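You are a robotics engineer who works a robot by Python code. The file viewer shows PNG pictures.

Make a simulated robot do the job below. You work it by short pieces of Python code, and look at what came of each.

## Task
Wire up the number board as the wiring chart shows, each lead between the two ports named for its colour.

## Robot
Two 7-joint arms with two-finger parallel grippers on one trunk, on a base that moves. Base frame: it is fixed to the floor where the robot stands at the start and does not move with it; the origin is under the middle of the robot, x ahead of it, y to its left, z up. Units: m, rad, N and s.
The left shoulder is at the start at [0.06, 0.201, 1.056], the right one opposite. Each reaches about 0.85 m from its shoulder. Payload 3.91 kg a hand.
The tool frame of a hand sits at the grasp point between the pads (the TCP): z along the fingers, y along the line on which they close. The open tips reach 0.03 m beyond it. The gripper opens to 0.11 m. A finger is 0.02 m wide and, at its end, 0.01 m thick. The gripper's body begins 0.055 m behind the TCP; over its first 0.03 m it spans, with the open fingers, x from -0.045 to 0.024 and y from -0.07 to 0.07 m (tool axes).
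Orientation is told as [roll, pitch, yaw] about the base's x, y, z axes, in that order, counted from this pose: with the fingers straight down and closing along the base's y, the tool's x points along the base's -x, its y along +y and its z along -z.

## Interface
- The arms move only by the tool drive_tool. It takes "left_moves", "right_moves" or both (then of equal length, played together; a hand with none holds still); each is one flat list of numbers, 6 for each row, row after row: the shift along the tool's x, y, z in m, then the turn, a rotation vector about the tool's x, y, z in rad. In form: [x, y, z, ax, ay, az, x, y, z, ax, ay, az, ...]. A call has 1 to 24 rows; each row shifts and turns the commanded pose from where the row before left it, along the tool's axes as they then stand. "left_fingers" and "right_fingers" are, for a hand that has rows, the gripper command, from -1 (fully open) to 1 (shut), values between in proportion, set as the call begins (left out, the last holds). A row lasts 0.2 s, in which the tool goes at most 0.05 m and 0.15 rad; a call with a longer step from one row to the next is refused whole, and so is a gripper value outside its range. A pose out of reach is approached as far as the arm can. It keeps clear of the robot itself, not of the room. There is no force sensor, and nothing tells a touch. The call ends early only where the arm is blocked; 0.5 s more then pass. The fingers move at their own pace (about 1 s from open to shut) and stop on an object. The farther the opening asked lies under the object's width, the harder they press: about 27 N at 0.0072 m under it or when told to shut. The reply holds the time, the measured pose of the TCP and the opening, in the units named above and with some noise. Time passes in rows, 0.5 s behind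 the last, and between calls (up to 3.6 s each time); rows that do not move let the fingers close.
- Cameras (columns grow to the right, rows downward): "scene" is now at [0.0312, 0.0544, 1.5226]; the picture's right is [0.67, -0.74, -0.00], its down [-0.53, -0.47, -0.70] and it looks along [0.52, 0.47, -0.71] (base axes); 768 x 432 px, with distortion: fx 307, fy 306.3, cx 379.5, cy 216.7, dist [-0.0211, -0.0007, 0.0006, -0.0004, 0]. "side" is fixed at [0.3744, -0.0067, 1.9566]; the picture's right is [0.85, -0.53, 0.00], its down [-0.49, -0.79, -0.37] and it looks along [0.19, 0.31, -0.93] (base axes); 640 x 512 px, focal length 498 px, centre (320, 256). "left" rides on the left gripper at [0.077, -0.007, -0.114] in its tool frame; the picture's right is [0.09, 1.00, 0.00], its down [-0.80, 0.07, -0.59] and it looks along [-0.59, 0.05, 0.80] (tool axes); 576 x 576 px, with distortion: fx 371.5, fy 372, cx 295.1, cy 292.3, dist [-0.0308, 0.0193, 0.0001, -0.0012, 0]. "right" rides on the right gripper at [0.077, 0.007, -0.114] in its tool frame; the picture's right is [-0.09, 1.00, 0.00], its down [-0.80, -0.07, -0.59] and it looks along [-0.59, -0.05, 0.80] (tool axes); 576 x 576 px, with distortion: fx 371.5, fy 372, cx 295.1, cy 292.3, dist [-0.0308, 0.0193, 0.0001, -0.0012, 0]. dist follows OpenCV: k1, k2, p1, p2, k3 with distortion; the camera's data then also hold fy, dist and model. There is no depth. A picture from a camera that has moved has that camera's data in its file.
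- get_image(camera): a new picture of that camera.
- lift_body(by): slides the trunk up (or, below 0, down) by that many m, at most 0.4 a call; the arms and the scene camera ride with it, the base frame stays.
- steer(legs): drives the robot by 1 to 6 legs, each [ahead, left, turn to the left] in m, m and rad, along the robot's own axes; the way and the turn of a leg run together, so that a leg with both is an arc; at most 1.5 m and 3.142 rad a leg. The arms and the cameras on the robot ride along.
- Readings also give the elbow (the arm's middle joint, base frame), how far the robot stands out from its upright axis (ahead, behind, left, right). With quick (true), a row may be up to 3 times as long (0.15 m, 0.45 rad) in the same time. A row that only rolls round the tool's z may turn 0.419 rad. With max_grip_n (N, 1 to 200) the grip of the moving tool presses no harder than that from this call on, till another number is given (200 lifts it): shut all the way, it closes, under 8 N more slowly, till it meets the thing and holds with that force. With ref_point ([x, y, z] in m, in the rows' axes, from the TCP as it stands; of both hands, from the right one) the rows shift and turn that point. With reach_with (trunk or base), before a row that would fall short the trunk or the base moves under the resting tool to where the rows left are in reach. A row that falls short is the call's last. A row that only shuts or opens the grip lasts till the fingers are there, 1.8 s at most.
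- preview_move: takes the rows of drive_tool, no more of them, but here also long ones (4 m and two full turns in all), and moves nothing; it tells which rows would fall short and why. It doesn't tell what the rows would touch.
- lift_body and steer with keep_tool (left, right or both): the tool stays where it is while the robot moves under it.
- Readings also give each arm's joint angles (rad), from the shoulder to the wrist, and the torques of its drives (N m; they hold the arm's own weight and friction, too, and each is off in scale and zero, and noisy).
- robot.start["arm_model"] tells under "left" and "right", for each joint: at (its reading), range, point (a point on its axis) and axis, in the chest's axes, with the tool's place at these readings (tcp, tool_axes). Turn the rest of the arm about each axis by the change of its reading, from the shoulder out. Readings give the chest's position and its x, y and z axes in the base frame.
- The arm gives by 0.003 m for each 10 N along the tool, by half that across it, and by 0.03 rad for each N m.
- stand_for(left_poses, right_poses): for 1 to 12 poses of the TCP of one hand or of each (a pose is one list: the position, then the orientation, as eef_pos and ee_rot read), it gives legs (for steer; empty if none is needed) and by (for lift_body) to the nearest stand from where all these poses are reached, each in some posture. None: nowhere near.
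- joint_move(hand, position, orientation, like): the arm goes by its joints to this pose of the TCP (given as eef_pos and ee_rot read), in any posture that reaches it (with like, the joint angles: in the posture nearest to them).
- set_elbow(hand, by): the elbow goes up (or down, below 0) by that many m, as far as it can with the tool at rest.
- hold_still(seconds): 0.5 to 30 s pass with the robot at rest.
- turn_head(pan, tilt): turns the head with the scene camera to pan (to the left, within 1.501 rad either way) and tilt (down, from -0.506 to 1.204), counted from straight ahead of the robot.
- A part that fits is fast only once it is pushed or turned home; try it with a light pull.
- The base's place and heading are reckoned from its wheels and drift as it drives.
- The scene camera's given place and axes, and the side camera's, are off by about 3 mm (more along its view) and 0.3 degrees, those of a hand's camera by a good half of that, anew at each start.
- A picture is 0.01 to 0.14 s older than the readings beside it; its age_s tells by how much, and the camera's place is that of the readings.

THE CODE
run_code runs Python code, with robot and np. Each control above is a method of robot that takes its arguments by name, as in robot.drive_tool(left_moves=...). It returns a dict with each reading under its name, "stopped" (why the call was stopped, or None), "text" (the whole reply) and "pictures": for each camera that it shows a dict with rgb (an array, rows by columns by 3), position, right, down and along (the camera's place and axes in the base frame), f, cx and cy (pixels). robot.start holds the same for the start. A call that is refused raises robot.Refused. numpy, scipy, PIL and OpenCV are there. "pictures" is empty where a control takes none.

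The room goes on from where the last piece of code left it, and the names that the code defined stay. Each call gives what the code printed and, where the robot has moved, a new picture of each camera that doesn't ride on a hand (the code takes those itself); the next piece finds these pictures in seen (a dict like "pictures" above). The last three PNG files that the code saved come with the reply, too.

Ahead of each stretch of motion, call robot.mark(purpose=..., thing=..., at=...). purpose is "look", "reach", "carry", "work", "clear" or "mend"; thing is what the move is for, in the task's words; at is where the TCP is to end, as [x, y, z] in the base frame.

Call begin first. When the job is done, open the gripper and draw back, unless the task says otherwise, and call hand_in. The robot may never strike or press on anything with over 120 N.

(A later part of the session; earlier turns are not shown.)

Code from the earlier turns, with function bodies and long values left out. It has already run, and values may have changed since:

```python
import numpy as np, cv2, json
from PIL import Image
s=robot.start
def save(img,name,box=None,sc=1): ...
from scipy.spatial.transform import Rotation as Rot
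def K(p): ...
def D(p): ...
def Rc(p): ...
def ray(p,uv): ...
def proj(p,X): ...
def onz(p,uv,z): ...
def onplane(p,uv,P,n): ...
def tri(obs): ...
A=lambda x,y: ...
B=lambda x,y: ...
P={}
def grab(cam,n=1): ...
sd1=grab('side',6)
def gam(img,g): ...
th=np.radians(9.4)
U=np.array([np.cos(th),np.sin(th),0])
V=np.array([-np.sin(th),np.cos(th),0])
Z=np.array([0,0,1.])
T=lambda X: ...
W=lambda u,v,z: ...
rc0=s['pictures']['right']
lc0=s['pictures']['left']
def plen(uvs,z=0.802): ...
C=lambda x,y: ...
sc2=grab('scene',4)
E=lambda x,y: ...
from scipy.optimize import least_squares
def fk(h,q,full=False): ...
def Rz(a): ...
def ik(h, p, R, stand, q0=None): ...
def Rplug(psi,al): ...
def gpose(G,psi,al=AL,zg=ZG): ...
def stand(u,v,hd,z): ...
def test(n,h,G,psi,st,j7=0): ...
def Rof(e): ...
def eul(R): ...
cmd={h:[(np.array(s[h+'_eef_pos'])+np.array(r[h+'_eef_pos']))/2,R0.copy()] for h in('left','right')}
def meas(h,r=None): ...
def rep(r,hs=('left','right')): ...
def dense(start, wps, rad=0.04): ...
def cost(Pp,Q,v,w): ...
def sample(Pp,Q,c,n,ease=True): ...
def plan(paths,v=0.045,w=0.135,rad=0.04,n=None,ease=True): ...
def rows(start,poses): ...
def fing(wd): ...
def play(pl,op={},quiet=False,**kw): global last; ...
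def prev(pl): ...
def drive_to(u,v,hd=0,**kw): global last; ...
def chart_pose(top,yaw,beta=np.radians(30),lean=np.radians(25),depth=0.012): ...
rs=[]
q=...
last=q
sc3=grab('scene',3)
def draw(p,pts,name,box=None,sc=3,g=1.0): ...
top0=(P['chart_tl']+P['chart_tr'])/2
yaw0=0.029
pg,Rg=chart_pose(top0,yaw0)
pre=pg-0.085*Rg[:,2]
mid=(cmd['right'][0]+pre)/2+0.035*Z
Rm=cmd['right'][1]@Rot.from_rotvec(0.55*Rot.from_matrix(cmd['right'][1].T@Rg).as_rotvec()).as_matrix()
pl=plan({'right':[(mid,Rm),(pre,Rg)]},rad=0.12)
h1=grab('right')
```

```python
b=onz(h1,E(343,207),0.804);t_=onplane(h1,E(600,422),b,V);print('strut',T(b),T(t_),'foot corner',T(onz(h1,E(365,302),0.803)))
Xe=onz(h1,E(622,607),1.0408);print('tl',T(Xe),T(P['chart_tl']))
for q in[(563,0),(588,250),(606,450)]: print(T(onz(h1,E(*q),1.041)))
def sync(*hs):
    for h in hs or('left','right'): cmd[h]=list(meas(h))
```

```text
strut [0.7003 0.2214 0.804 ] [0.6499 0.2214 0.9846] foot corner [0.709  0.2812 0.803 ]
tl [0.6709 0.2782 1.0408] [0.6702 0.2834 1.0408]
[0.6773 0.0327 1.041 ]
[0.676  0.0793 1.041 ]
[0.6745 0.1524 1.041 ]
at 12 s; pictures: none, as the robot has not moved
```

```python
sync('right')
play(plan({'right':[(pg,Rg)]},v=0.035))
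def grip(h,wd,**kw):
    global last
    last=robot.drive_tool(**{h+'_moves':[0.]*6,h+'_fingers':fing(wd)},**kw);rep(last,(h,));return last
grip('right',0.0)
tau0=np.array(last['right_joint torques']);g_chart=meas('right')
robot.mark(purpose="carry",thing="wiring chart, out of the way onto the side table",at=[float(x) for x in chart_pose(W(0.60,-0.69,1.04),-1.5)[0]])
play(plan({'right':[(cmd['right'][0]+0.03*Z,cmd['right'][1])]},v=0.015))
print(np.array(last['right_joint torques'])-tau0)
h2=grab('right');draw(h2,[],'a.png',None,1.5)
```

```text
t 14.1 stopped None base [0.1827, -0.0142, 0.158] chest [0.1855, -0.0124, 1.0579]
right T [0.667  0.134  1.0299] dev mm [-2.3  1.  -0.7] rot mrad [-1.  1. -2.] w 0.0494 
   q [-0.368, 1.145, 0.457, 0.862, -0.03, 1.396, -0.787] tau [-5.97, -18.37, 3.66, -4.95, 0.42, -0.08, 0.06]
t 15.2 stopped None base [0.1827, -0.0142, 0.158] chest [0.1855, -0.0124, 1.0579]
right T [0.6678 0.1333 1.0298] dev mm [-1.5  0.4 -0.8] rot mrad [-1. -3.  1.] w 0.0025 
   q [-0.37, 1.143, 0.457, 0.864, -0.031, 1.395, -0.789] tau [-5.77, -17.96, 3.76, -5.15, 0.46, 0.27, 0.04]
t 16.0 stopped None base [0.1827, -0.0142, 0.158] chest [0.1855, -0.0125, 1.0579]
right T [0.6651 0.1329 1.0609] dev mm [-4.2 -0.1  0.3] rot mrad [-2. -5. -0.] w 0.0025 
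   q [-0.393, 1.114, 0.463, 0.819, -0.024, 1.457, -0.757] tau [-5.97, -19.23, 4.19, -5.42, 0.67, -0.09, 0.06]
[-0.2  -1.27  0.43 -0.27  0.21 -0.36  0.02]
at 16 s; pictures: scene, side, a.png
```

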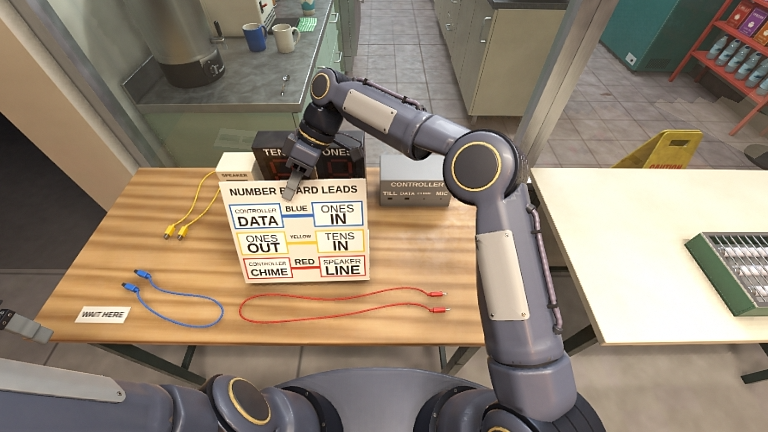

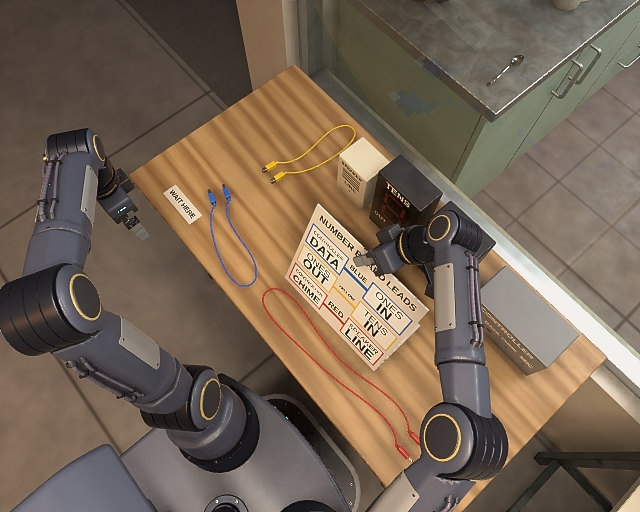

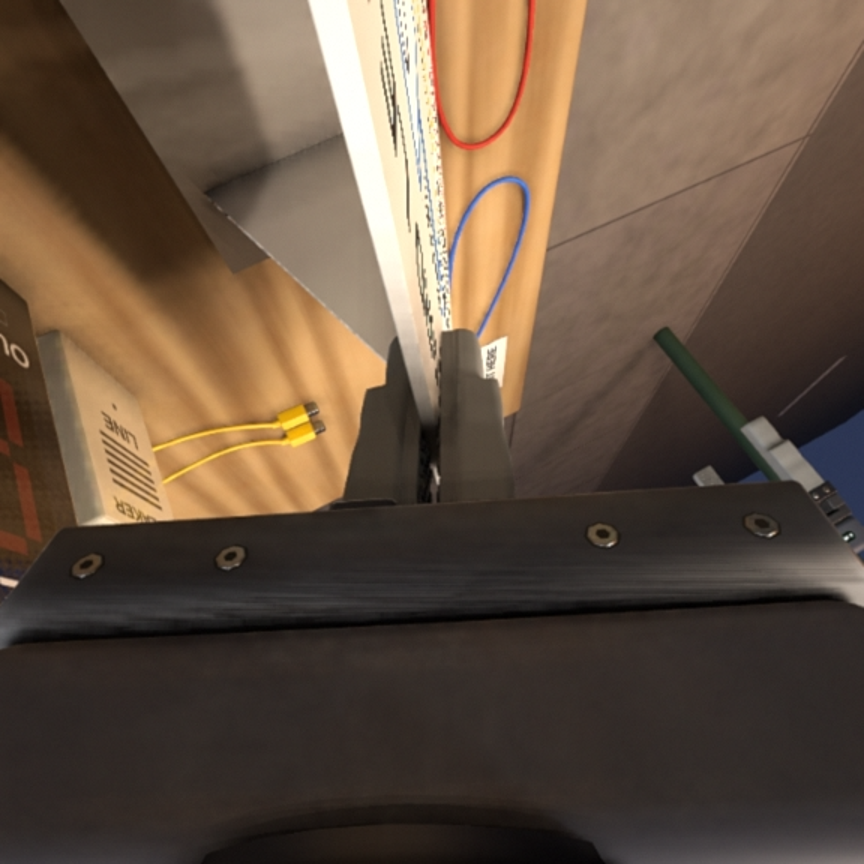

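```python
sc4=seen['scene'];sd4=seen['side']
draw(sc4,[P['chart_'+k]+0.031*Z-0.002*U for k in('tl','tr','bl','br')],'a.png',(200,160,400,300),6)
draw(sc3,[],'b.png',(480,150,680,360),5)
X,e=tri([(sc2,E(933,390)),(rc0,(222/1.5,292/1.5)),(sc3,(604,343))]);print(T(X),e)
X,e=tri([(sc2,E(817,444)),(rc0,(478/1.5,231/1.5)),(sc3,(513,343))]);print(T(X),e)
def slerpR(Ra,Rb,t): return Ra@Rot.from_rotvec(t*Rot.from_matrix(Ra.T@Rb).as_rotvec()).as_matrix()
wps=[chart_pose(W(0.645,-0.05,1.085),-0.25),chart_pose(W(0.625,-0.40,1.085),-0.95),chart_pose(W(0.60,-0.66,1.075),-1.5),chart_pose(W(0.60,-0.70,1.052),-1.5)]
pl=plan({'right':wps},v=0.042,rad=0.06);o=prev(pl)
```

```text
[ 0.4209 -0.5503  0.7991] [np.float64(0.002435764033523597), np.float64(0.0016619173764275518), np.float64(0.002465664481703931)]
[ 0.4286 -0.3485  0.7875] [np.float64(0.001625780718993604), np.float64(0.0011956758690906486), np.float64(0.001165653873360154)]
22 rows: every row is in reach
at 16 s; pictures: scene, side, a.png, b.png
```

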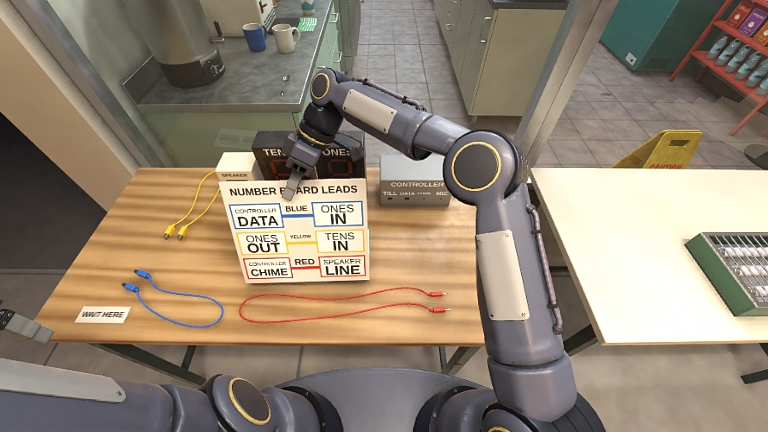

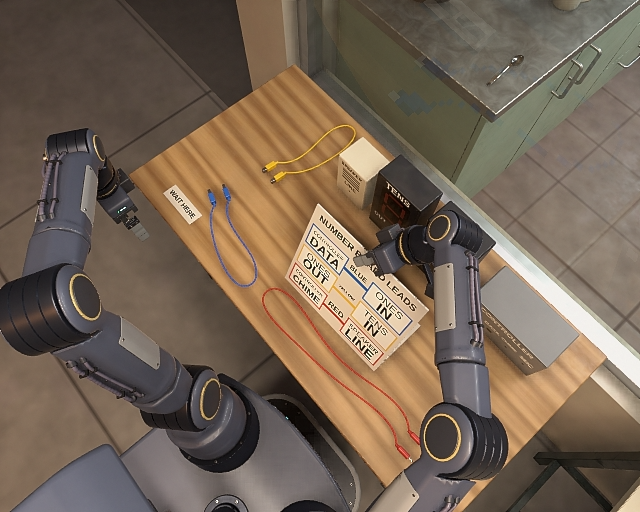

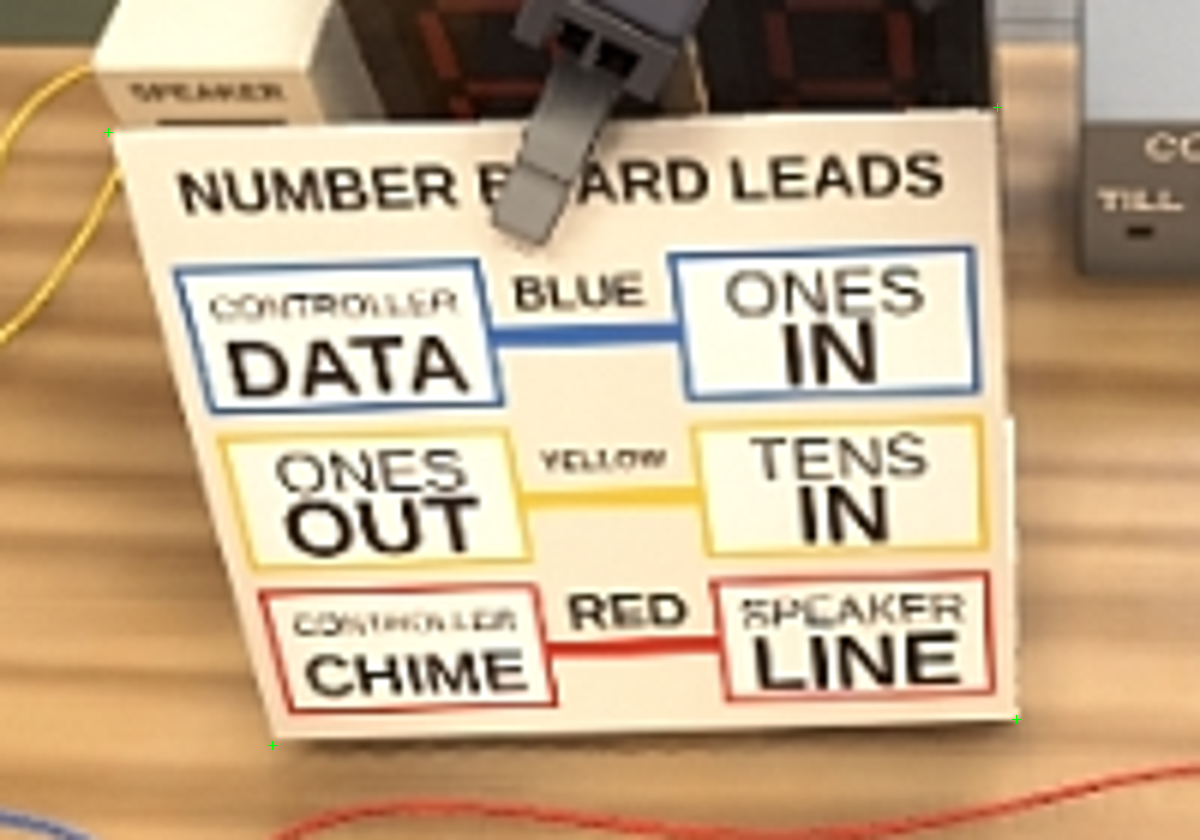

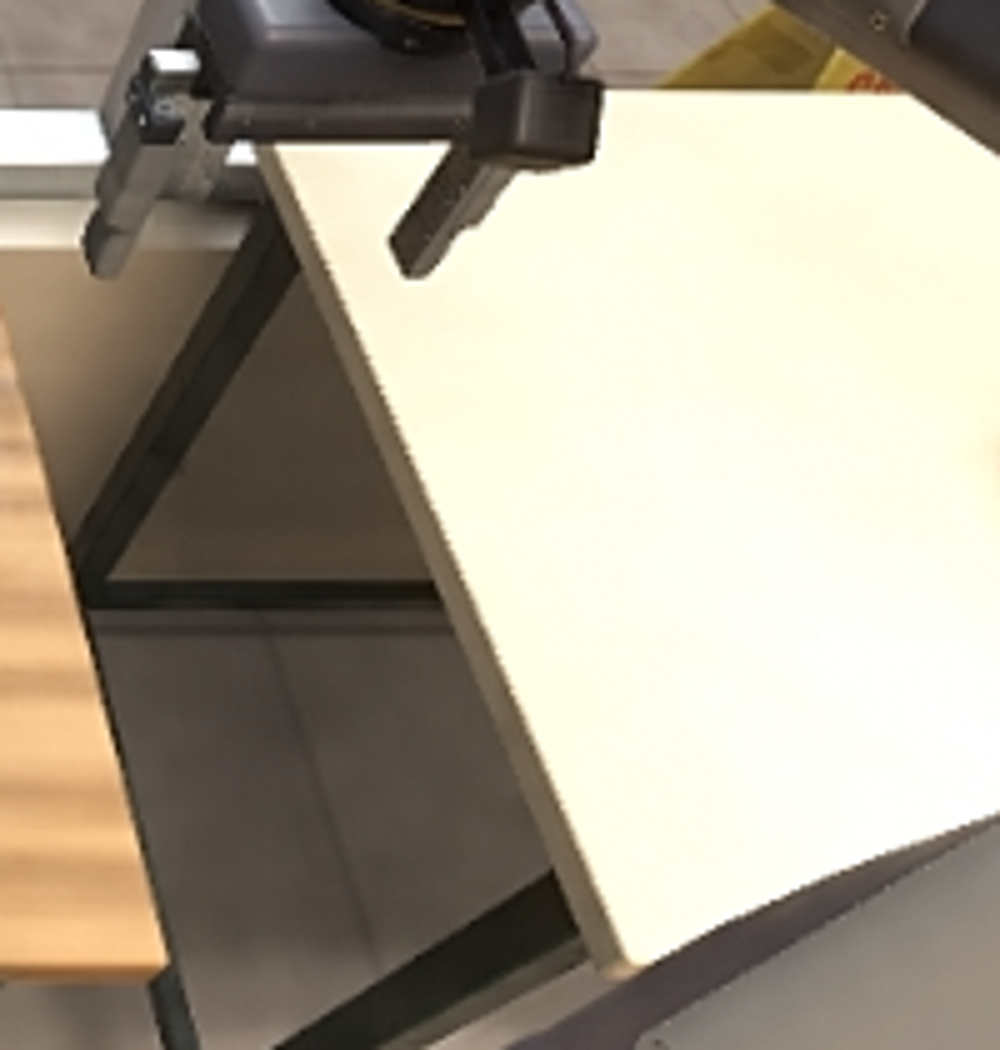

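```python
play(pl)
tau1=np.array(last['right_joint torques'])
p_,R_=meas('right');dz=1.0295-p_[2]
play(plan({'right':[(cmd['right'][0]+dz*Z,cmd['right'][1])]},v=0.005,ease=False))
print(np.array(last['right_joint torques'])-tau1)
h3=grab('right');draw(h3,[],'a.png',None,1.5)
```

```text
t 21.8 stopped None base [0.1827, -0.0142, 0.158] chest [0.1852, -0.0138, 1.0567]
right T [ 0.5972 -0.6953  1.0406] dev mm [-2.5 -0.3 -0.5] rot mrad [ 3. -0.  3.] w 0.0025 
   q [1.045, 0.684, 0.007, 0.707, 0.478, 1.587, -1.04] tau [-3.58, -20.31, 1.57, -7.21, 0.56, 0.45, 0.12]
t 22.7 stopped None base [0.1827, -0.0142, 0.158] chest [0.1852, -0.0138, 1.0567]
right T [ 0.5979 -0.6959  1.0304] dev mm [-1.8 -1.   0.4] rot mrad [ 2. -0.  1.] w 0.0025 
   q [1.051, 0.696, 0.007, 0.717, 0.476, 1.567, -1.054] tau [-3.09, -19.69, 1.43, -6.41, 0.56, 0.15, 0.02]
[ 0.49  0.62 -0.14  0.8   0.   -0.3  -0.1 ]
at 23 s; pictures: scene, side, a.png
```

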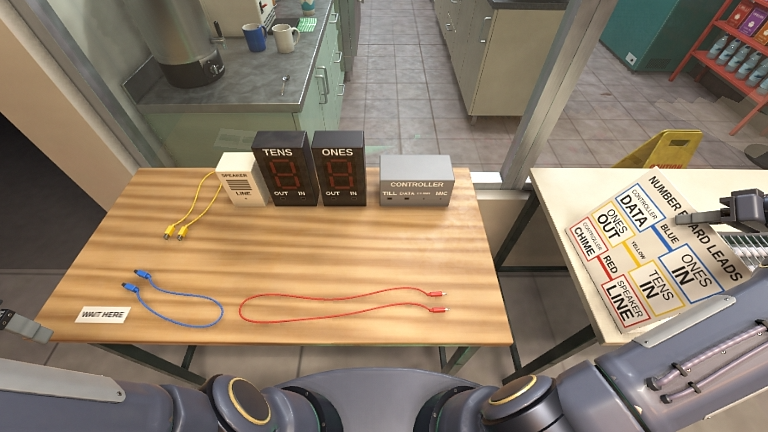

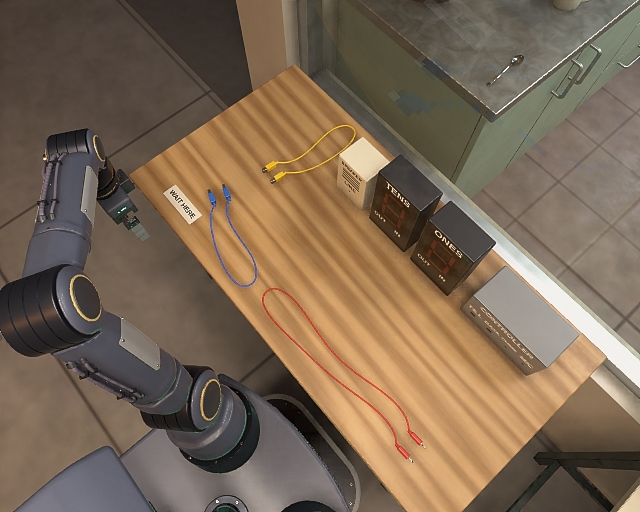

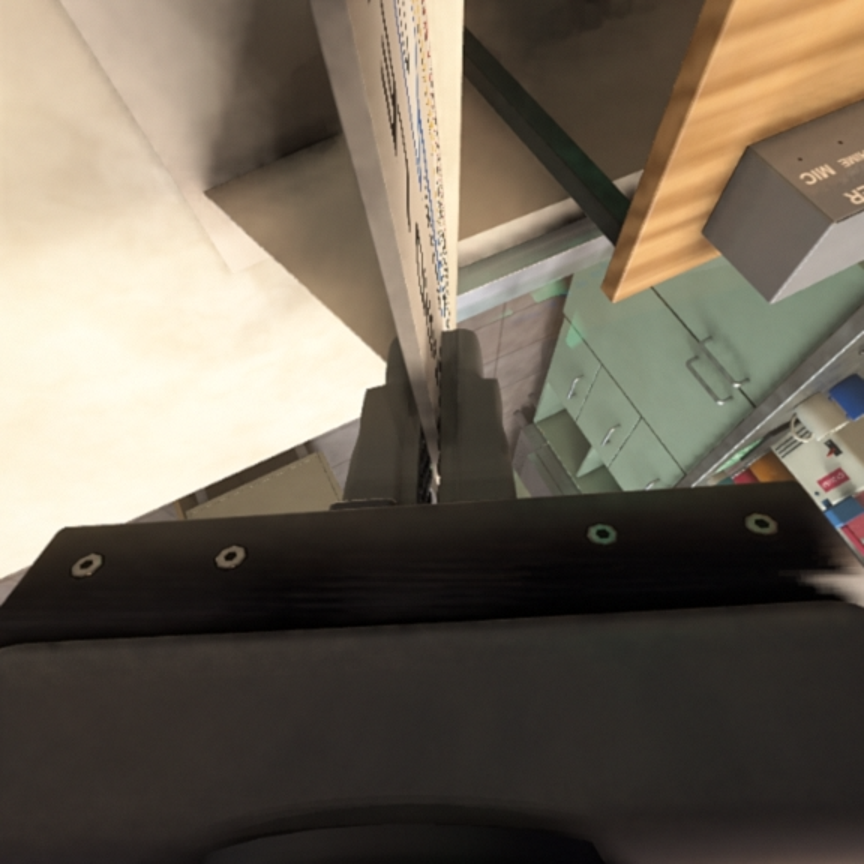

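```python
chart_park=meas('right')
sc5=grab('scene',3)
F=lambda x,y:(110+x/4-.5,120+y/4-.5)
def plug_from(p,back,tip,z):
    a=onz(p,back,z);b=onz(p,tip,z);d=b-a;return a,b,np.arctan2(d[1],d[0])
r1=plug_from(sc3,F(1281,696),F(1328,694),0.8055);r2=plug_from(sc3,F(1293,761),F(1341,759),0.8055)
for a,b,ps_ in(r1,r2): print(T(a),T(b),np.degrees(ps_-th),np.linalg.norm(b-a))
robot.mark(purpose="clear",thing="wiring chart",at=[float(x) for x in W(0.57,-0.43,1.04)])
grip('right',0.035)
p_,R_=cmd['right']
wr=[(p_-0.075*R_[:,2],R_),(W(0.56,-0.60,1.12),slerpR(R_,Rplug(th-0.6,0.2),0.5)),(W(0.57,-0.43,1.04),Rplug(th-0.6,0.2))]
G1=(r1[0]+r1[1])/2;pg,Rg=gpose(G1,th-np.radians(88))
sync('left')
wl=[(W(0.56,0.33,1.04),Rplug(th-0.35,0.1)),(W(0.59,0.03,0.98),Rplug(th-1.1,0.3)),(pg-0.055*Rg[:,2],Rg)]
pl=plan({'left':wl,'right':wr},rad=0.05);o=prev(pl)
```

```text
[ 0.5436 -0.1684  0.8055] [ 0.5447 -0.1975  0.8055] -87.86035045303097 0.02911377844896123
[ 0.5024 -0.1711  0.8055] [ 0.5034 -0.1999  0.8055] -88.02875380404564 0.028741935187948355
t 23.5 stopped None base [0.1827, -0.0142, 0.158] chest [0.1851, -0.0138, 1.0567]
right T [ 0.5976 -0.6947  1.0289] dev mm [-2.1  0.2 -1.1] rot mrad [ 2. -0.  1.] w 0.0346 
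   q [1.051, 0.695, 0.007, 0.726, 0.476, 1.564, -1.058] tau [-3.39, -19.62, 1.34, -6.4, 0.43, 0.25, 0.06]
19 rows: every row is in reach
at 24 s; pictures: scene, side
```

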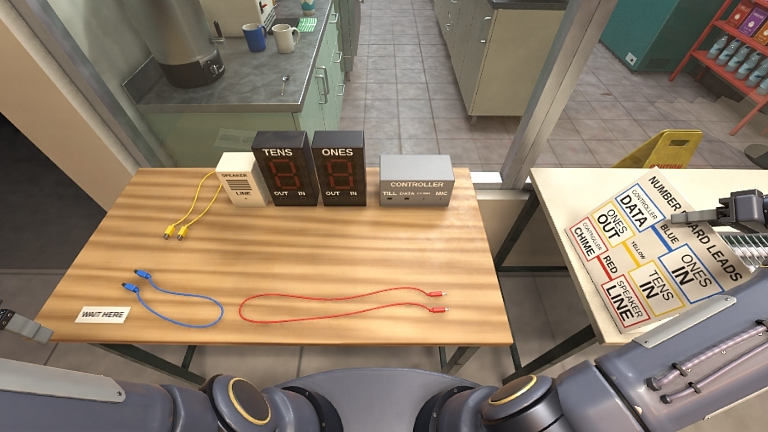

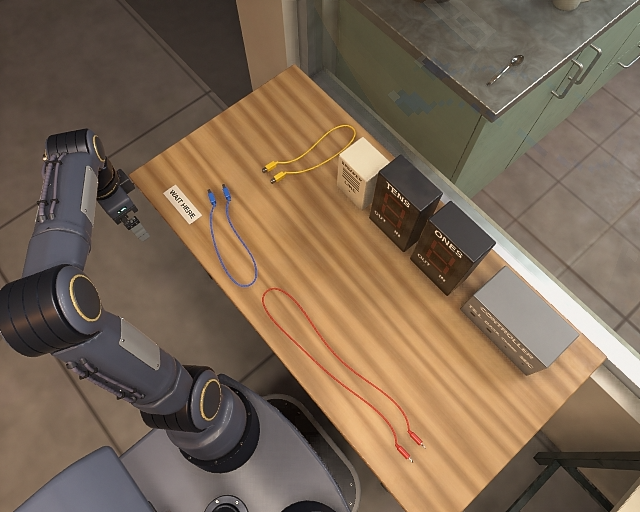

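```python
robot.mark(purpose="reach",thing="red lead, first plug",at=[float(x) for x in pg])
play(pl,{'left':0.03,'right':0.03})
l1=grab('left',3);draw(l1,[r1[0],r1[1],r2[0],r2[1]],'a.png',None,2)
draw(l1,[r1[0],r1[1],r2[0],r2[1]],'b.png',(210,110,390,290),7)
```

```text
t 27.8 stopped None base [0.1827, -0.0142, 0.158] chest [0.1854, -0.0139, 1.0567]
left T [ 0.5424 -0.1473  0.881 ] dev mm [-0.5  0.6  0.3] rot mrad [ 6. -3.  1.] w 0.0299 
   q [-0.351, 0.871, 0.328, 1.932, -0.569, 0.358, -0.443] tau [-3.6, -13.75, 3.55, -3.94, 0.24, -0.38, 0.0]
right T [ 0.5662 -0.4286  1.0387] dev mm [-3.8  1.4 -1.3] rot mrad [-2. -7. -1.] w 0.0299 
   q [0.429, 0.038, 0.141, 1.899, -0.489, 0.946, 0.515] tau [-2.24, -8.84, 2.07, -6.04, -0.08, -0.27, 0.03]
at 28 s; pictures: scene, side, a.png, b.png
```

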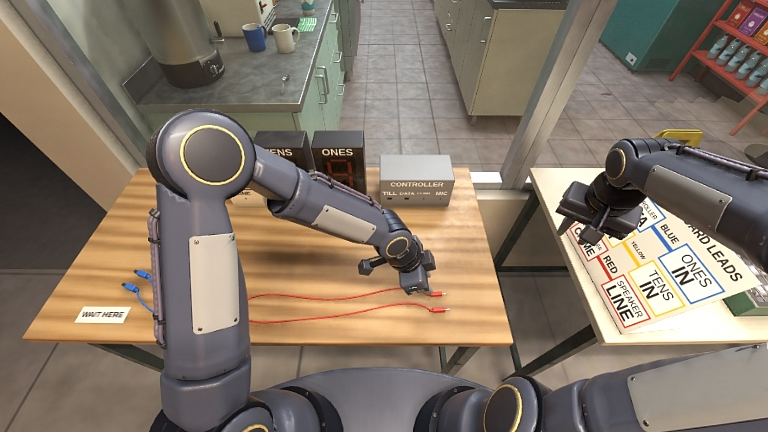

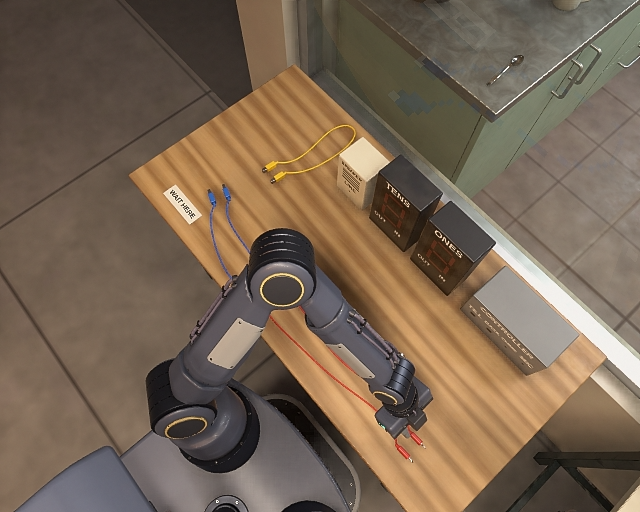

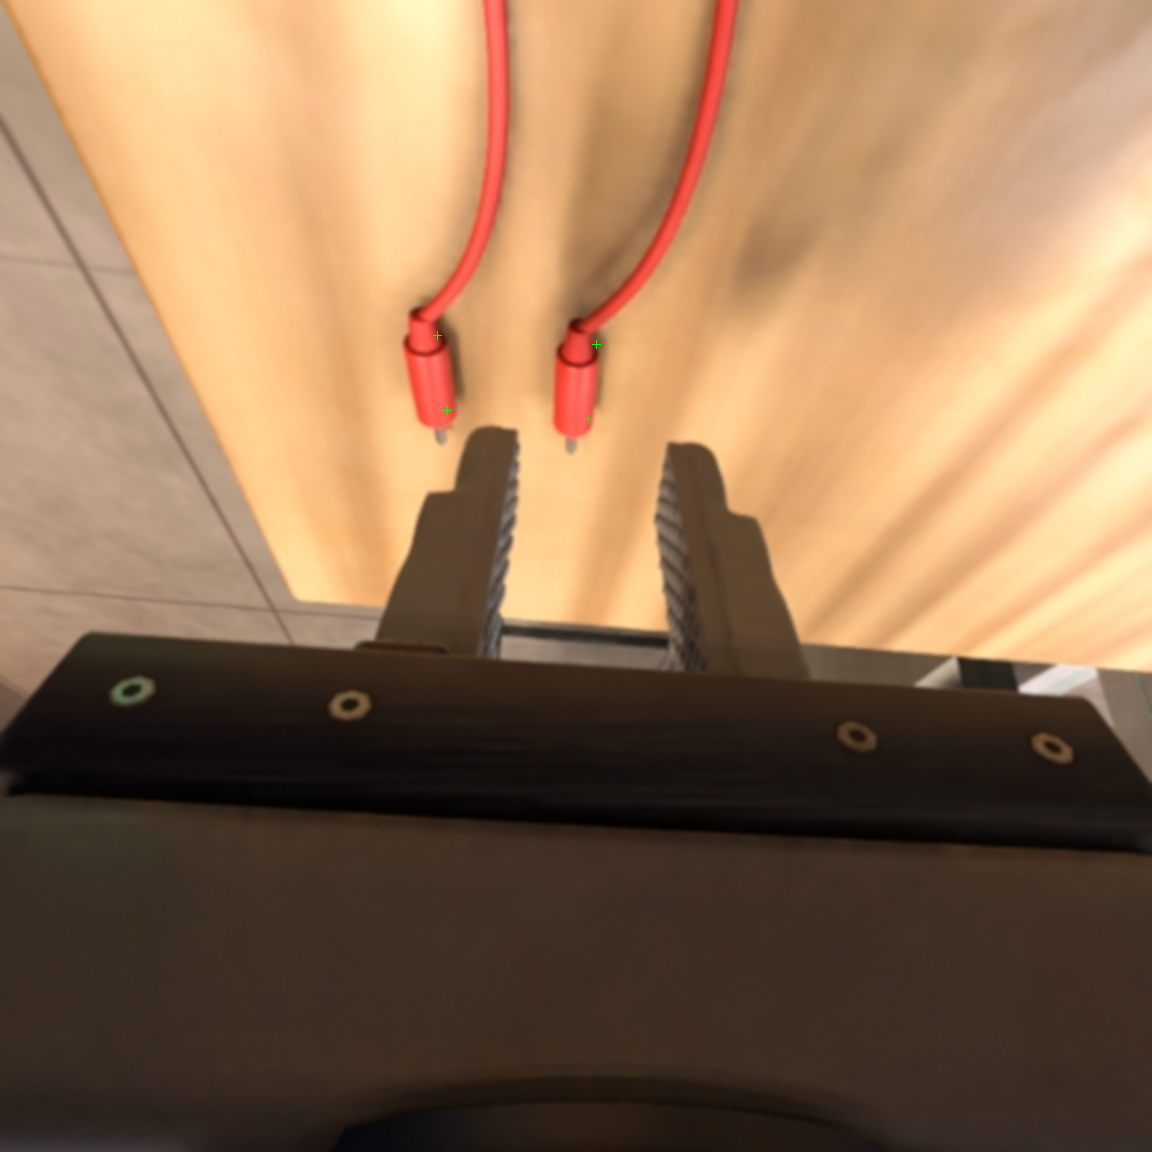

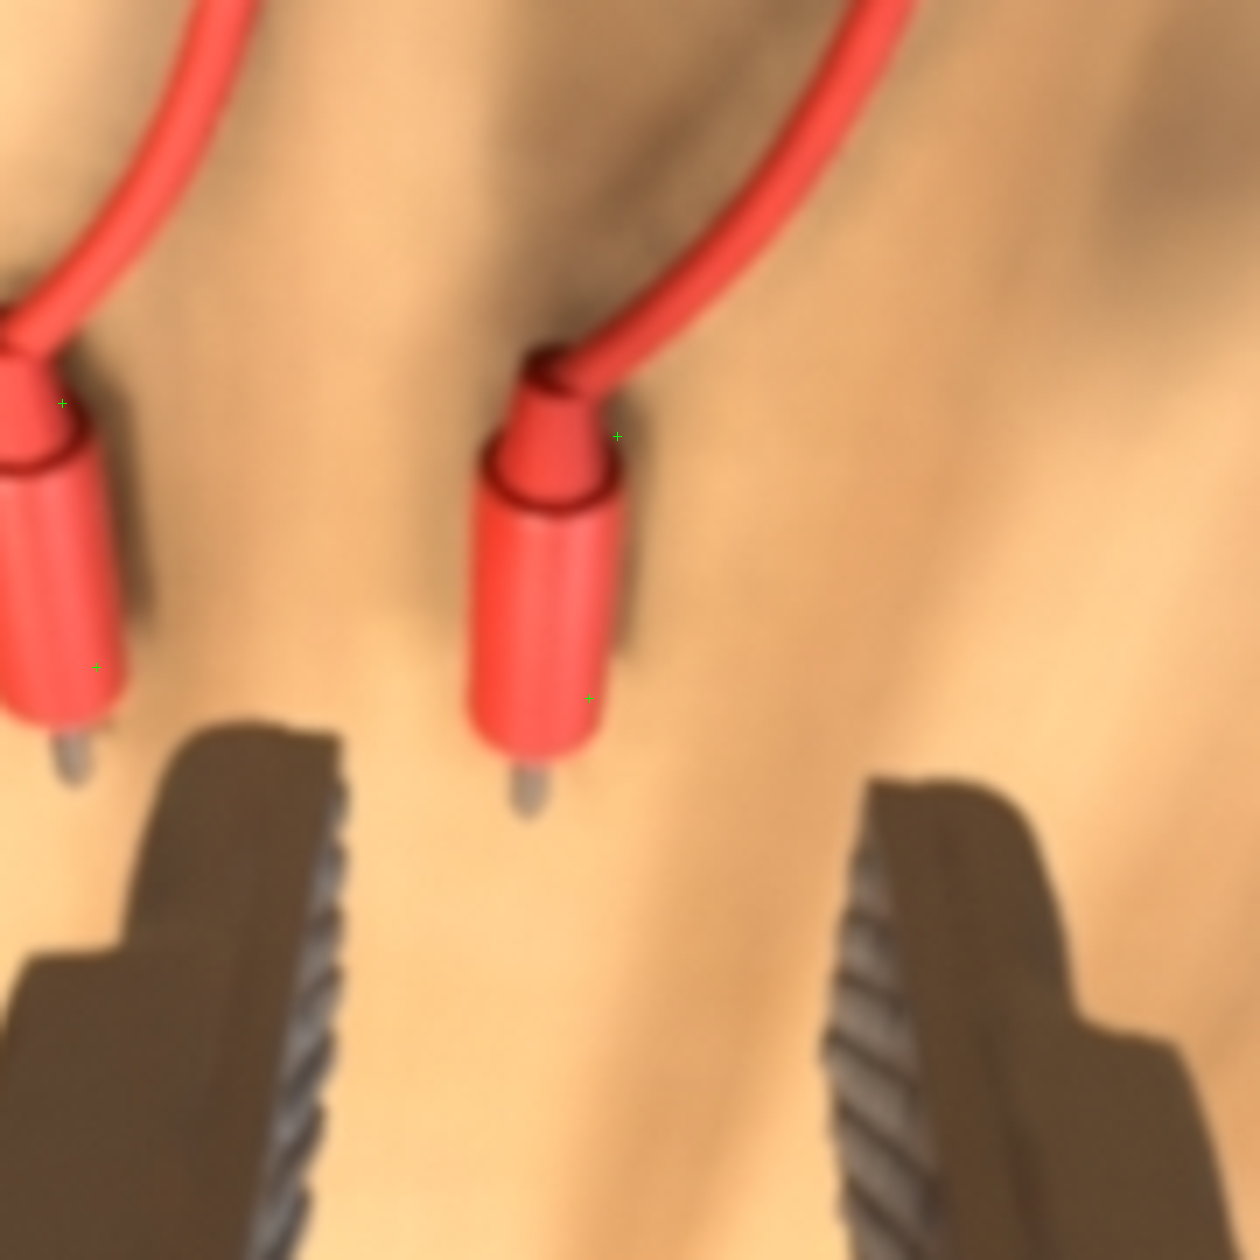

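```python
def intool(p,h,r=None):
    t,R=meas(h,r);q=dict(p);q['position']=R.T@(p['position']-t)
    for k in('right','down','along'):q[k]=R.T@p[k]
    return q
for nm,p,h,r_ in[('l0',lc0,'left',s),('l1',l1,'left',last),('r0',rc0,'right',s)]:
    q=intool(p,h,r_);print(nm,q['position'],q['right'],q['down'],q['along'])
r1p=grab('right',3)
def corners(w): return [[x,sg*w/2,0.03] for sg in(-1,1) for x in(0.01,-0.01)]
def crop(p,pts,box,sc,g=0.7):
    draw(p,pts,'tmp_.png',box,sc,g);im=Image.open('tmp_.png').copy();import os;os.remove('tmp_.png');return im
def sheet(ims,name,nc):
    w=max(i.width for i in ims);h=max(i.height for i in ims);nr=(len(ims)+nc-1)//nc
    S=Image.new('RGB',(w*nc,h*nr))
    for k,i in enumerate(ims):S.paste(i,((k%nc)*w,(k//nc)*h))
    S.save(name)
boxes={}
for nm,lst in{'a.png':[(intool(lc0,'left',s),0.11),(intool(l1,'left'),0.0299)],'b.png':[(intool(rc0,'right',s),0.1104),(intool(r1p,'right'),0.0299)]}.items():
    ims=[];boxes[nm]=[]
    for q,w in lst:
        c=corners(w);uv=proj(q,c)
        for j in(0,2):
            m=uv[j:j+2].mean(0).round().astype(int);bx=(m[0]-30,m[1]-35,m[0]+30,m[1]+35);boxes[nm].append(bx);ims.append(crop(q,c,bx,10));print(nm,bx,uv[j:j+2].round(1).tolist())
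    sheet(ims,nm,2)
```

```text
l0 [ 0.0748 -0.0049 -0.1151] [0.0886 0.9961 0.0011] [-0.8004  0.0718 -0.5952] [-0.5929  0.0518  0.8036]
l1 [ 0.0769 -0.0066 -0.1157] [0.0869 0.9963 0.0014] [-0.7998  0.0707 -0.596 ] [-0.5939  0.0507  0.803 ]
r0 [ 0.0783  0.007  -0.1129] [-0.0882  0.9961 -0.0009] [-0.8009 -0.0715 -0.5945] [-0.5922 -0.0517  0.8041]
a.png (np.int64(133), np.int64(186), np.int64(193), np.int64(256)) [[160.5, 199.8], [166.0, 242.5]]
a.png (np.int64(385), np.int64(207), np.int64(445), np.int64(277)) [[421.5, 221.7], [409.0, 261.4]]
a.png (np.int64(231), np.int64(197), np.int64(291), np.int64(267)) [[261.9, 211.6], [260.4, 252.6]]
a.png (np.int64(299), np.int64(202), np.int64(359), np.int64(272)) [[332.3, 217.4], [325.9, 257.6]]
b.png (np.int64(141), np.int64(216), np.int64(201), np.int64(286)) [[164.2, 232.0], [177.0, 271.0]]
b.png (np.int64(393), np.int64(197), np.int64(453), np.int64(267)) [[425.3, 210.8], [420.0, 252.6]]
b.png (np.int64(232), np.int64(205), np.int64(292), np.int64(275)) [[258.6, 220.0], [265.0, 260.3]]
b.png (np.int64(300), np.int64(200), np.int64(360), np.int64(270)) [[329.3, 214.4], [330.8, 255.5]]
at 28 s; pictures: a.png, b.png
```

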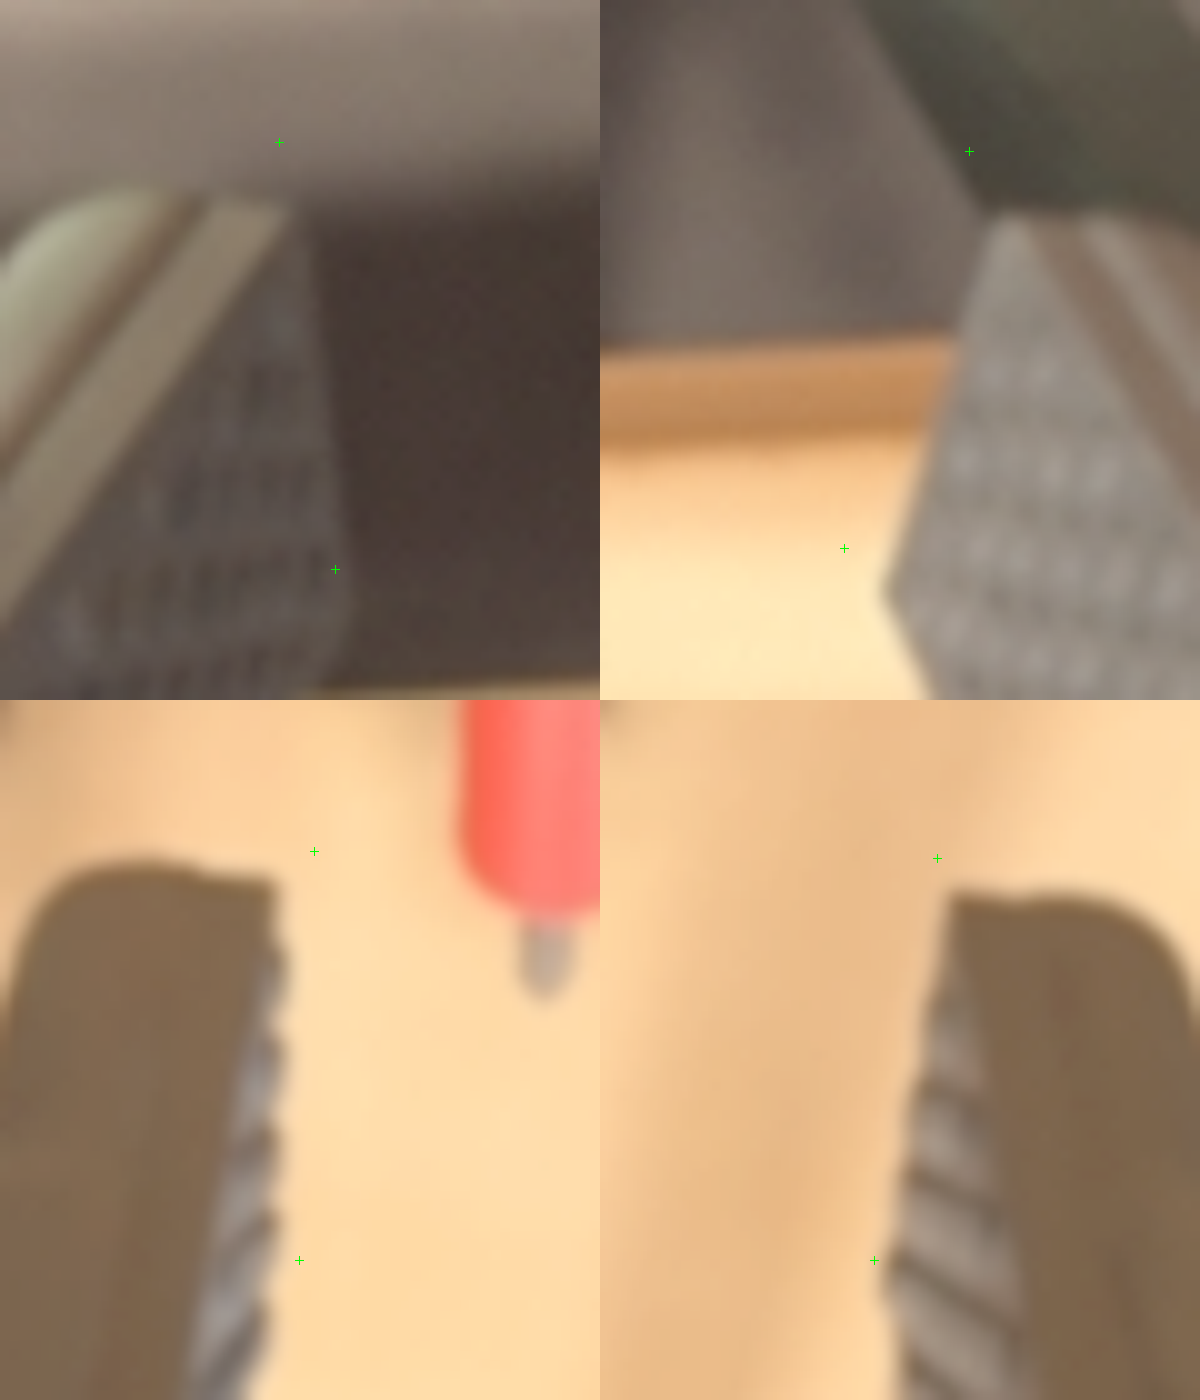

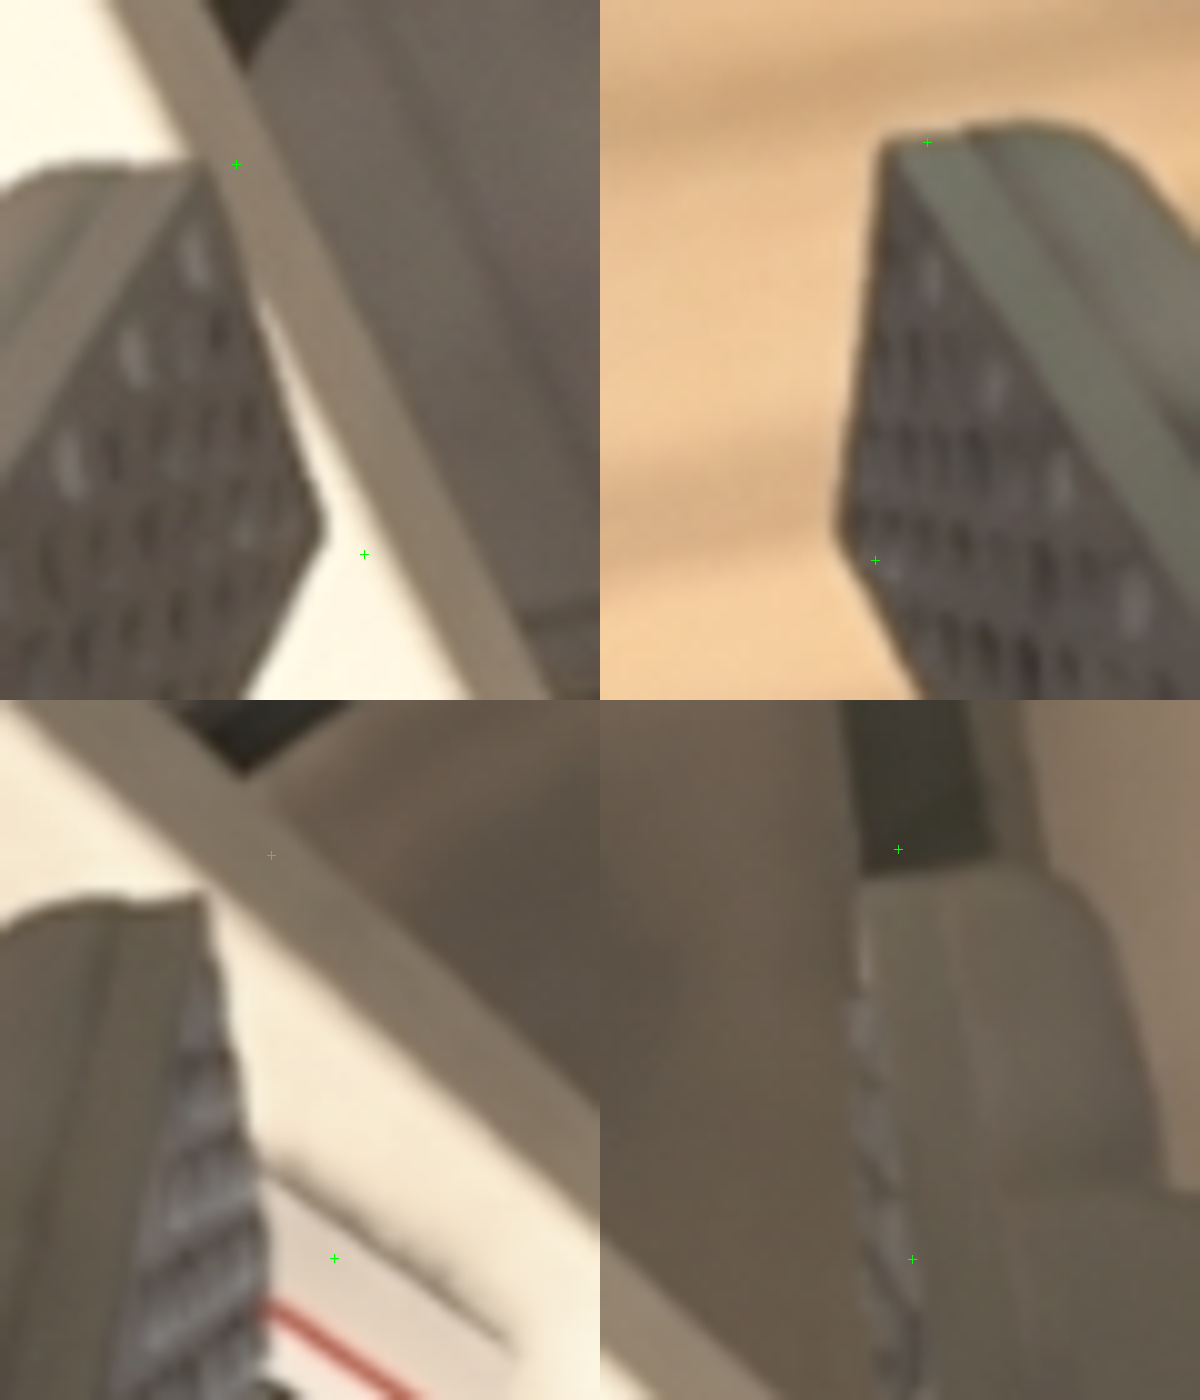

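```python
def px(b,x,y,sc=10): return (b[0]+x/sc-.5,b[1]+y/sc-.5)
obs={'left':[(0.11,-1,1,px((133,186),292,203)),(0.11,-1,-1,px((133,186),352,612)),(0.11,1,1,px((385,207),395,213)),(0.11,1,-1,px((385,207),282,593)),
 (0.0299,-1,1,px((231,197),278,180)),(0.0299,1,1,px((299,202),350,190)),(0.0299,1,-1,px((299,202),285,585))],
 'right':[(0.1104,-1,1,px((141,216),207,160)),(0.1104,-1,-1,px((141,216),328,533)),(0.1104,1,1,px((393,197),283,136)),(0.1104,1,-1,px((393,197),234,535)),
 (0.0299,-1,1,px((232,205),205,190)),(0.0299,1,1,px((300,200),260,180)),(0.0299,-1,-1,px((232,205),270,575))]}
CT={}
for h,lst in{'left':[intool(lc0,'left',s),intool(l1,'left')],'right':[intool(rc0,'right',s),intool(r1p,'right')]}.items():
    q=dict(lst[0]);q.pop('rgb')
    for k in('position','right','down','along'):q[k]=np.mean([x[k] for x in lst],0)
    print(h,'given',[x['position'] for x in lst])
    def f(x):
        c=dict(q);c['position']=x[:3]
        return np.concatenate([proj(c,[sx*x[3],sg*(w/2+x[4]),0.03])[0]-uv for w,sg,sx,uv in obs[h]])
    o=least_squares(f,np.r_[q['position'],0.01,0],x_scale=0.001);print(h,o.x,o.fun.round(1))
    q['position']=o.x[:3];CT[h]=q
def tcp_from(p,h):
    R=Rc(p).T@Rc(CT[h]);return p['position']-R@CT[h]['position'],R
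for p,h in[(l1,'left'),(r1p,'right')]:
    t,R=tcp_from(p,h);print(h,T(t),'cam-cmd',T(t-cmd[h][0])*1000,'meas-cmd',T(meas(h)[0]-cmd[h][0])*1000,T(Rot.from_matrix(R@cmd[h][1].T).as_rotvec())*1000)
G=lambda x,y:px((210,110),x,y,7)
for n,q in{'rear':(552,462),'front':(535,712),'pin':(528,808),'relief':(562,368),'r2front':(60,680)}.items():
    print(n,T(onz(l1,G(*q),0.8055)),tri([(l1,G(*q)),(sc3,{'rear':F(1281,696),'front':F(1328,694),'pin':F(1346,693),'relief':F(1270,696),'r2front':F(1341,759)}[n])]))
print('dia',np.linalg.norm(onz(l1,G(477,480),0.8055)-onz(l1,G(624,490),0.8055)),'pin',np.linalg.norm(onz(l1,G(508,780),0.8055)-onz(l1,G(551,783),0.8055)))
```

```text
left given [array([ 0.0748, -0.0049, -0.1151]), array([ 0.0769, -0.0066, -0.1157])]
left [ 0.0777 -0.0061 -0.1155  0.0098  0.0011] [ 0.4  0.6 -0.3  0.5  0.6  0.2 -0.3  0.1 -0.2 -0.5 -0.2 -0.3 -0.  -0.7]
right given [array([ 0.0783,  0.007 , -0.1129]), array([ 0.0771,  0.0063, -0.1145])]
right [ 0.0791  0.0088 -0.1162  0.0097  0.0009] [-0.2 -0.4  0.1 -0.3 -0.1  0.2  0.1  0.3  0.   0.1  0.1  0.2  0.1 -0. ]
left [ 0.5419 -0.148   0.8816] cam-cmd [-1.0177 -0.1179  0.9044] meas-cmd [-0.5343  0.5858  0.2765] [ 5.9177 -3.6641 -0.2758]
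right [ 0.5667 -0.4319  1.0374] cam-cmd [-3.312  -1.8884 -2.6067] meas-cmd [-3.8036  1.3699 -1.3   ] [-2.5599 -6.194   0.3071]
rear [ 0.539  -0.1716  0.8055] (array([ 0.5597, -0.0763,  0.8117]), [np.float64(0.0011799324445130178), np.float64(0.0011799324445130885)])
front [ 0.5404 -0.1999  0.8055] (array([ 0.566 , -0.1048,  0.8101]), [np.float64(0.001382357166106643), np.float64(0.0013823571661069135)])
pin [ 0.5409 -0.2127  0.8055] (array([ 0.5681, -0.1156,  0.8111]), [np.float64(0.0011714001061247817), np.float64(0.0011714001061249727)])
relief [ 0.5389 -0.1625  0.8055] (array([ 0.5589, -0.0696,  0.8099]), [np.float64(0.001710036878499324), np.float64(0.0017100368784994315)])
r2front [ 0.5002 -0.202   0.8055] (array([ 0.5271, -0.1141,  0.8089]), [np.float64(0.0007134474750578805), np.float64(0.0007134474750581513)])
dia 0.011257217112724502 pin 0.0037969623894773376
at 28 s; pictures: none, as the robot has not moved
```

```python
def ortho(p,u0,u1,v0,v1,z,res=0.0005,g=1.0):
    us=np.arange(u1,u0,-res);vs=np.arange(v1,v0,-res);VV,UU=np.meshgrid(vs,us)
    X=UU[...,None]*U+VV[...,None]*V+z*Z;uv=proj(p,X.reshape(-1,3)).reshape(*UU.shape,2).astype(np.float32)
    return gam(cv2.remap(p['rgb'],uv[...,0],uv[...,1],cv2.INTER_CUBIC),g)
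def edgeprof(p,pts_a,pts_b,z,ch=0):
    out=[]
    for a,b in zip(pts_a,pts_b):
        t=np.linspace(0,1,201);X=np.array([W(*(np.array(a)*(1-k)+np.array(b)*k),z) for k in t]);uv=proj(p,X).astype(np.float32)
        c=cv2.remap(p['rgb'].astype(np.float32),uv[None,:,0],uv[None,:,1],cv2.INTER_CUBIC)[0];sig=c[:,0]-c[:,2]
        g=np.abs(np.gradient(cv2.GaussianBlur(sig[None],(0,0),4)[0]));i=g.argmax();out.append(T(X[i])[:2])
    return np.array(out)
def redcen(p,box,z):
    im=ortho(p,*box,z,0.0002).astype(float);m=(im[...,1]/(im[...,0]+1)<0.56)
    ii,jj=np.nonzero(m);return box[1]-ii.mean()*0.0002,box[3]-jj.mean()*0.0002
for nm,p in[('l1',l1),('sc3',sc3),('sd1',sd1)]:
    ne=edgeprof(p,[(0.405,v) for v in(-0.16,-0.2,-0.24)],[(0.44,v) for v in(-0.16,-0.2,-0.24)],0.8)
    re=edgeprof(p,[(u,-0.325) for u in(0.58,0.6)],[(u,-0.365) for u in(0.58,0.6)],0.8)
    print(nm,'near',ne[:,0],'right',re[:,1],'r1',redcen(p,(0.53,0.556,-0.195,-0.175),0.8055),'r2',redcen(p,(0.49,0.515,-0.195,-0.175),0.8055))
sheet([Image.fromarray(ortho(p,0.40,0.68,-0.37,-0.07,0.8,0.0006)) for p in(l1,sc3,sd1)],'a.png',3)
print(T(l1['position']))
```

```text
l1 near [0.4267 0.4263 0.4258] right [-0.348 -0.349] r1 (np.float64(0.539707123243418), np.float64(-0.18494317557745113)) r2 (np.float64(0.4996419711902957), np.float64(-0.18499493555724034))
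sc3 near [0.4276 0.4272 0.4269] right [-0.3476 -0.3474] r1 (np.float64(0.5427048015364917), np.float64(-0.18496574903969268)) r2 (np.float64(0.5027052464228935), np.float64(-0.18475993640699523))
sd1 near [0.4271 0.4265 0.4262] right [-0.3482 -0.3482] r1 (np.float64(0.542696327729721), np.float64(-0.18494679288395624)) r2 (np.float64(0.5025942366844747), np.float64(-0.18504099077221953))
[ 0.5314 -0.0295  0.9541]
at 28 s; pictures: a.png
```

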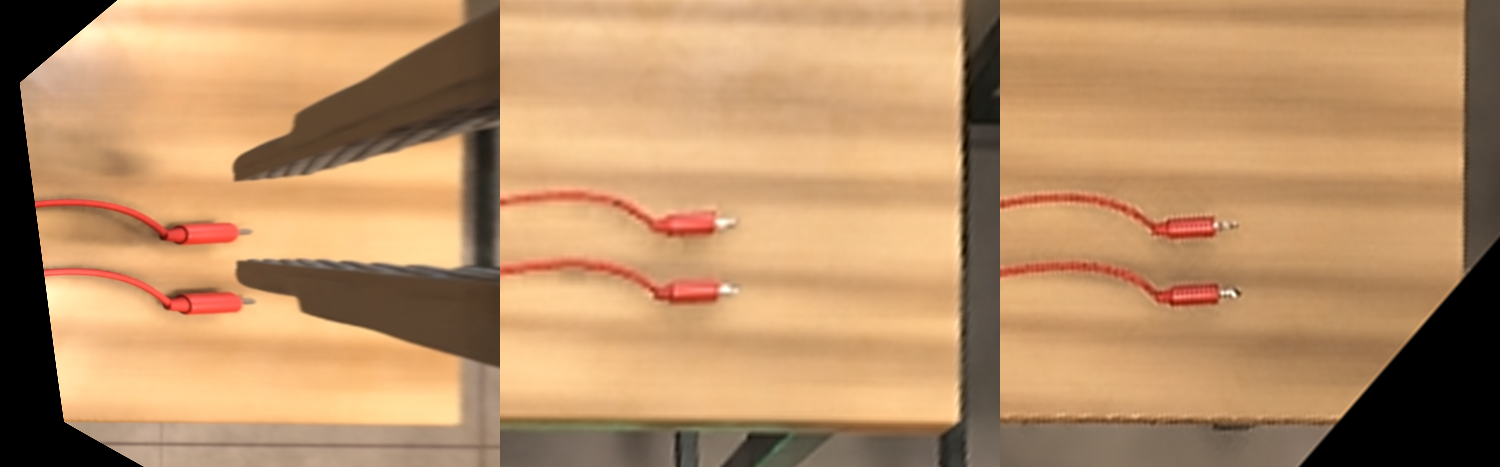

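```python
def look(h,n=3):
    p=grab(h,n);t,R=tcp_from(p,h)
    print(h,'cam tcp',T(t),'cam-cmd',np.round(T(t-cmd[h][0])*1000,1),'rot',np.round(T(Rot.from_matrix(R@cmd[h][1].T).as_rotvec())*1000,1))
    p['tcp']=t;p['R']=R;return p
def tl(p,h):
    q=dict(CT[h]);q['rgb']=p['rgb'];return q
a=onz(l1,G(552,462),0.8055);b=onz(l1,G(535,712),0.8055);c=onz(l1,G(528,808),0.8055)
d=(c-a)/np.linalg.norm(c-a);psi=np.arctan2(d[1],d[0]);print(np.degrees(psi-th))
pg,Rg=gpose(b-0.015*d,psi,zg=0.0293)
cmd['left']=list(tcp_from(l1,'left'))
robot.mark(purpose="reach",thing="red lead, first plug",at=[float(x) for x in pg])
play(plan({'left':[(pg-0.015*Rg[:,2],Rg),(pg,Rg)]},v=0.02,rad=0.01))
l2=look('left');draw(l2,[a,b,c],'a.png',(210,150,390,330),7)
```

```text
-87.38607059605933
t 29.9 stopped None base [0.1827, -0.0142, 0.158] chest [0.1855, -0.014, 1.0567]
left T [ 0.5409 -0.1729  0.8304] dev mm [ 1.8 -0.3 -1.7] rot mrad [-6. -1.  1.] w 0.0299 
   q [-0.443, 1.023, 0.223, 1.878, -0.602, 0.22, -0.386] tau [-4.12, -13.67, 2.86, -3.18, 0.1, -0.25, 0.03]
left cam tcp [ 0.5403 -0.1724  0.8314] cam-cmd [ 1.2  0.1 -0.6] rot [-2.8 -1.4  1.3]
at 30 s; pictures: scene, side, a.png
```

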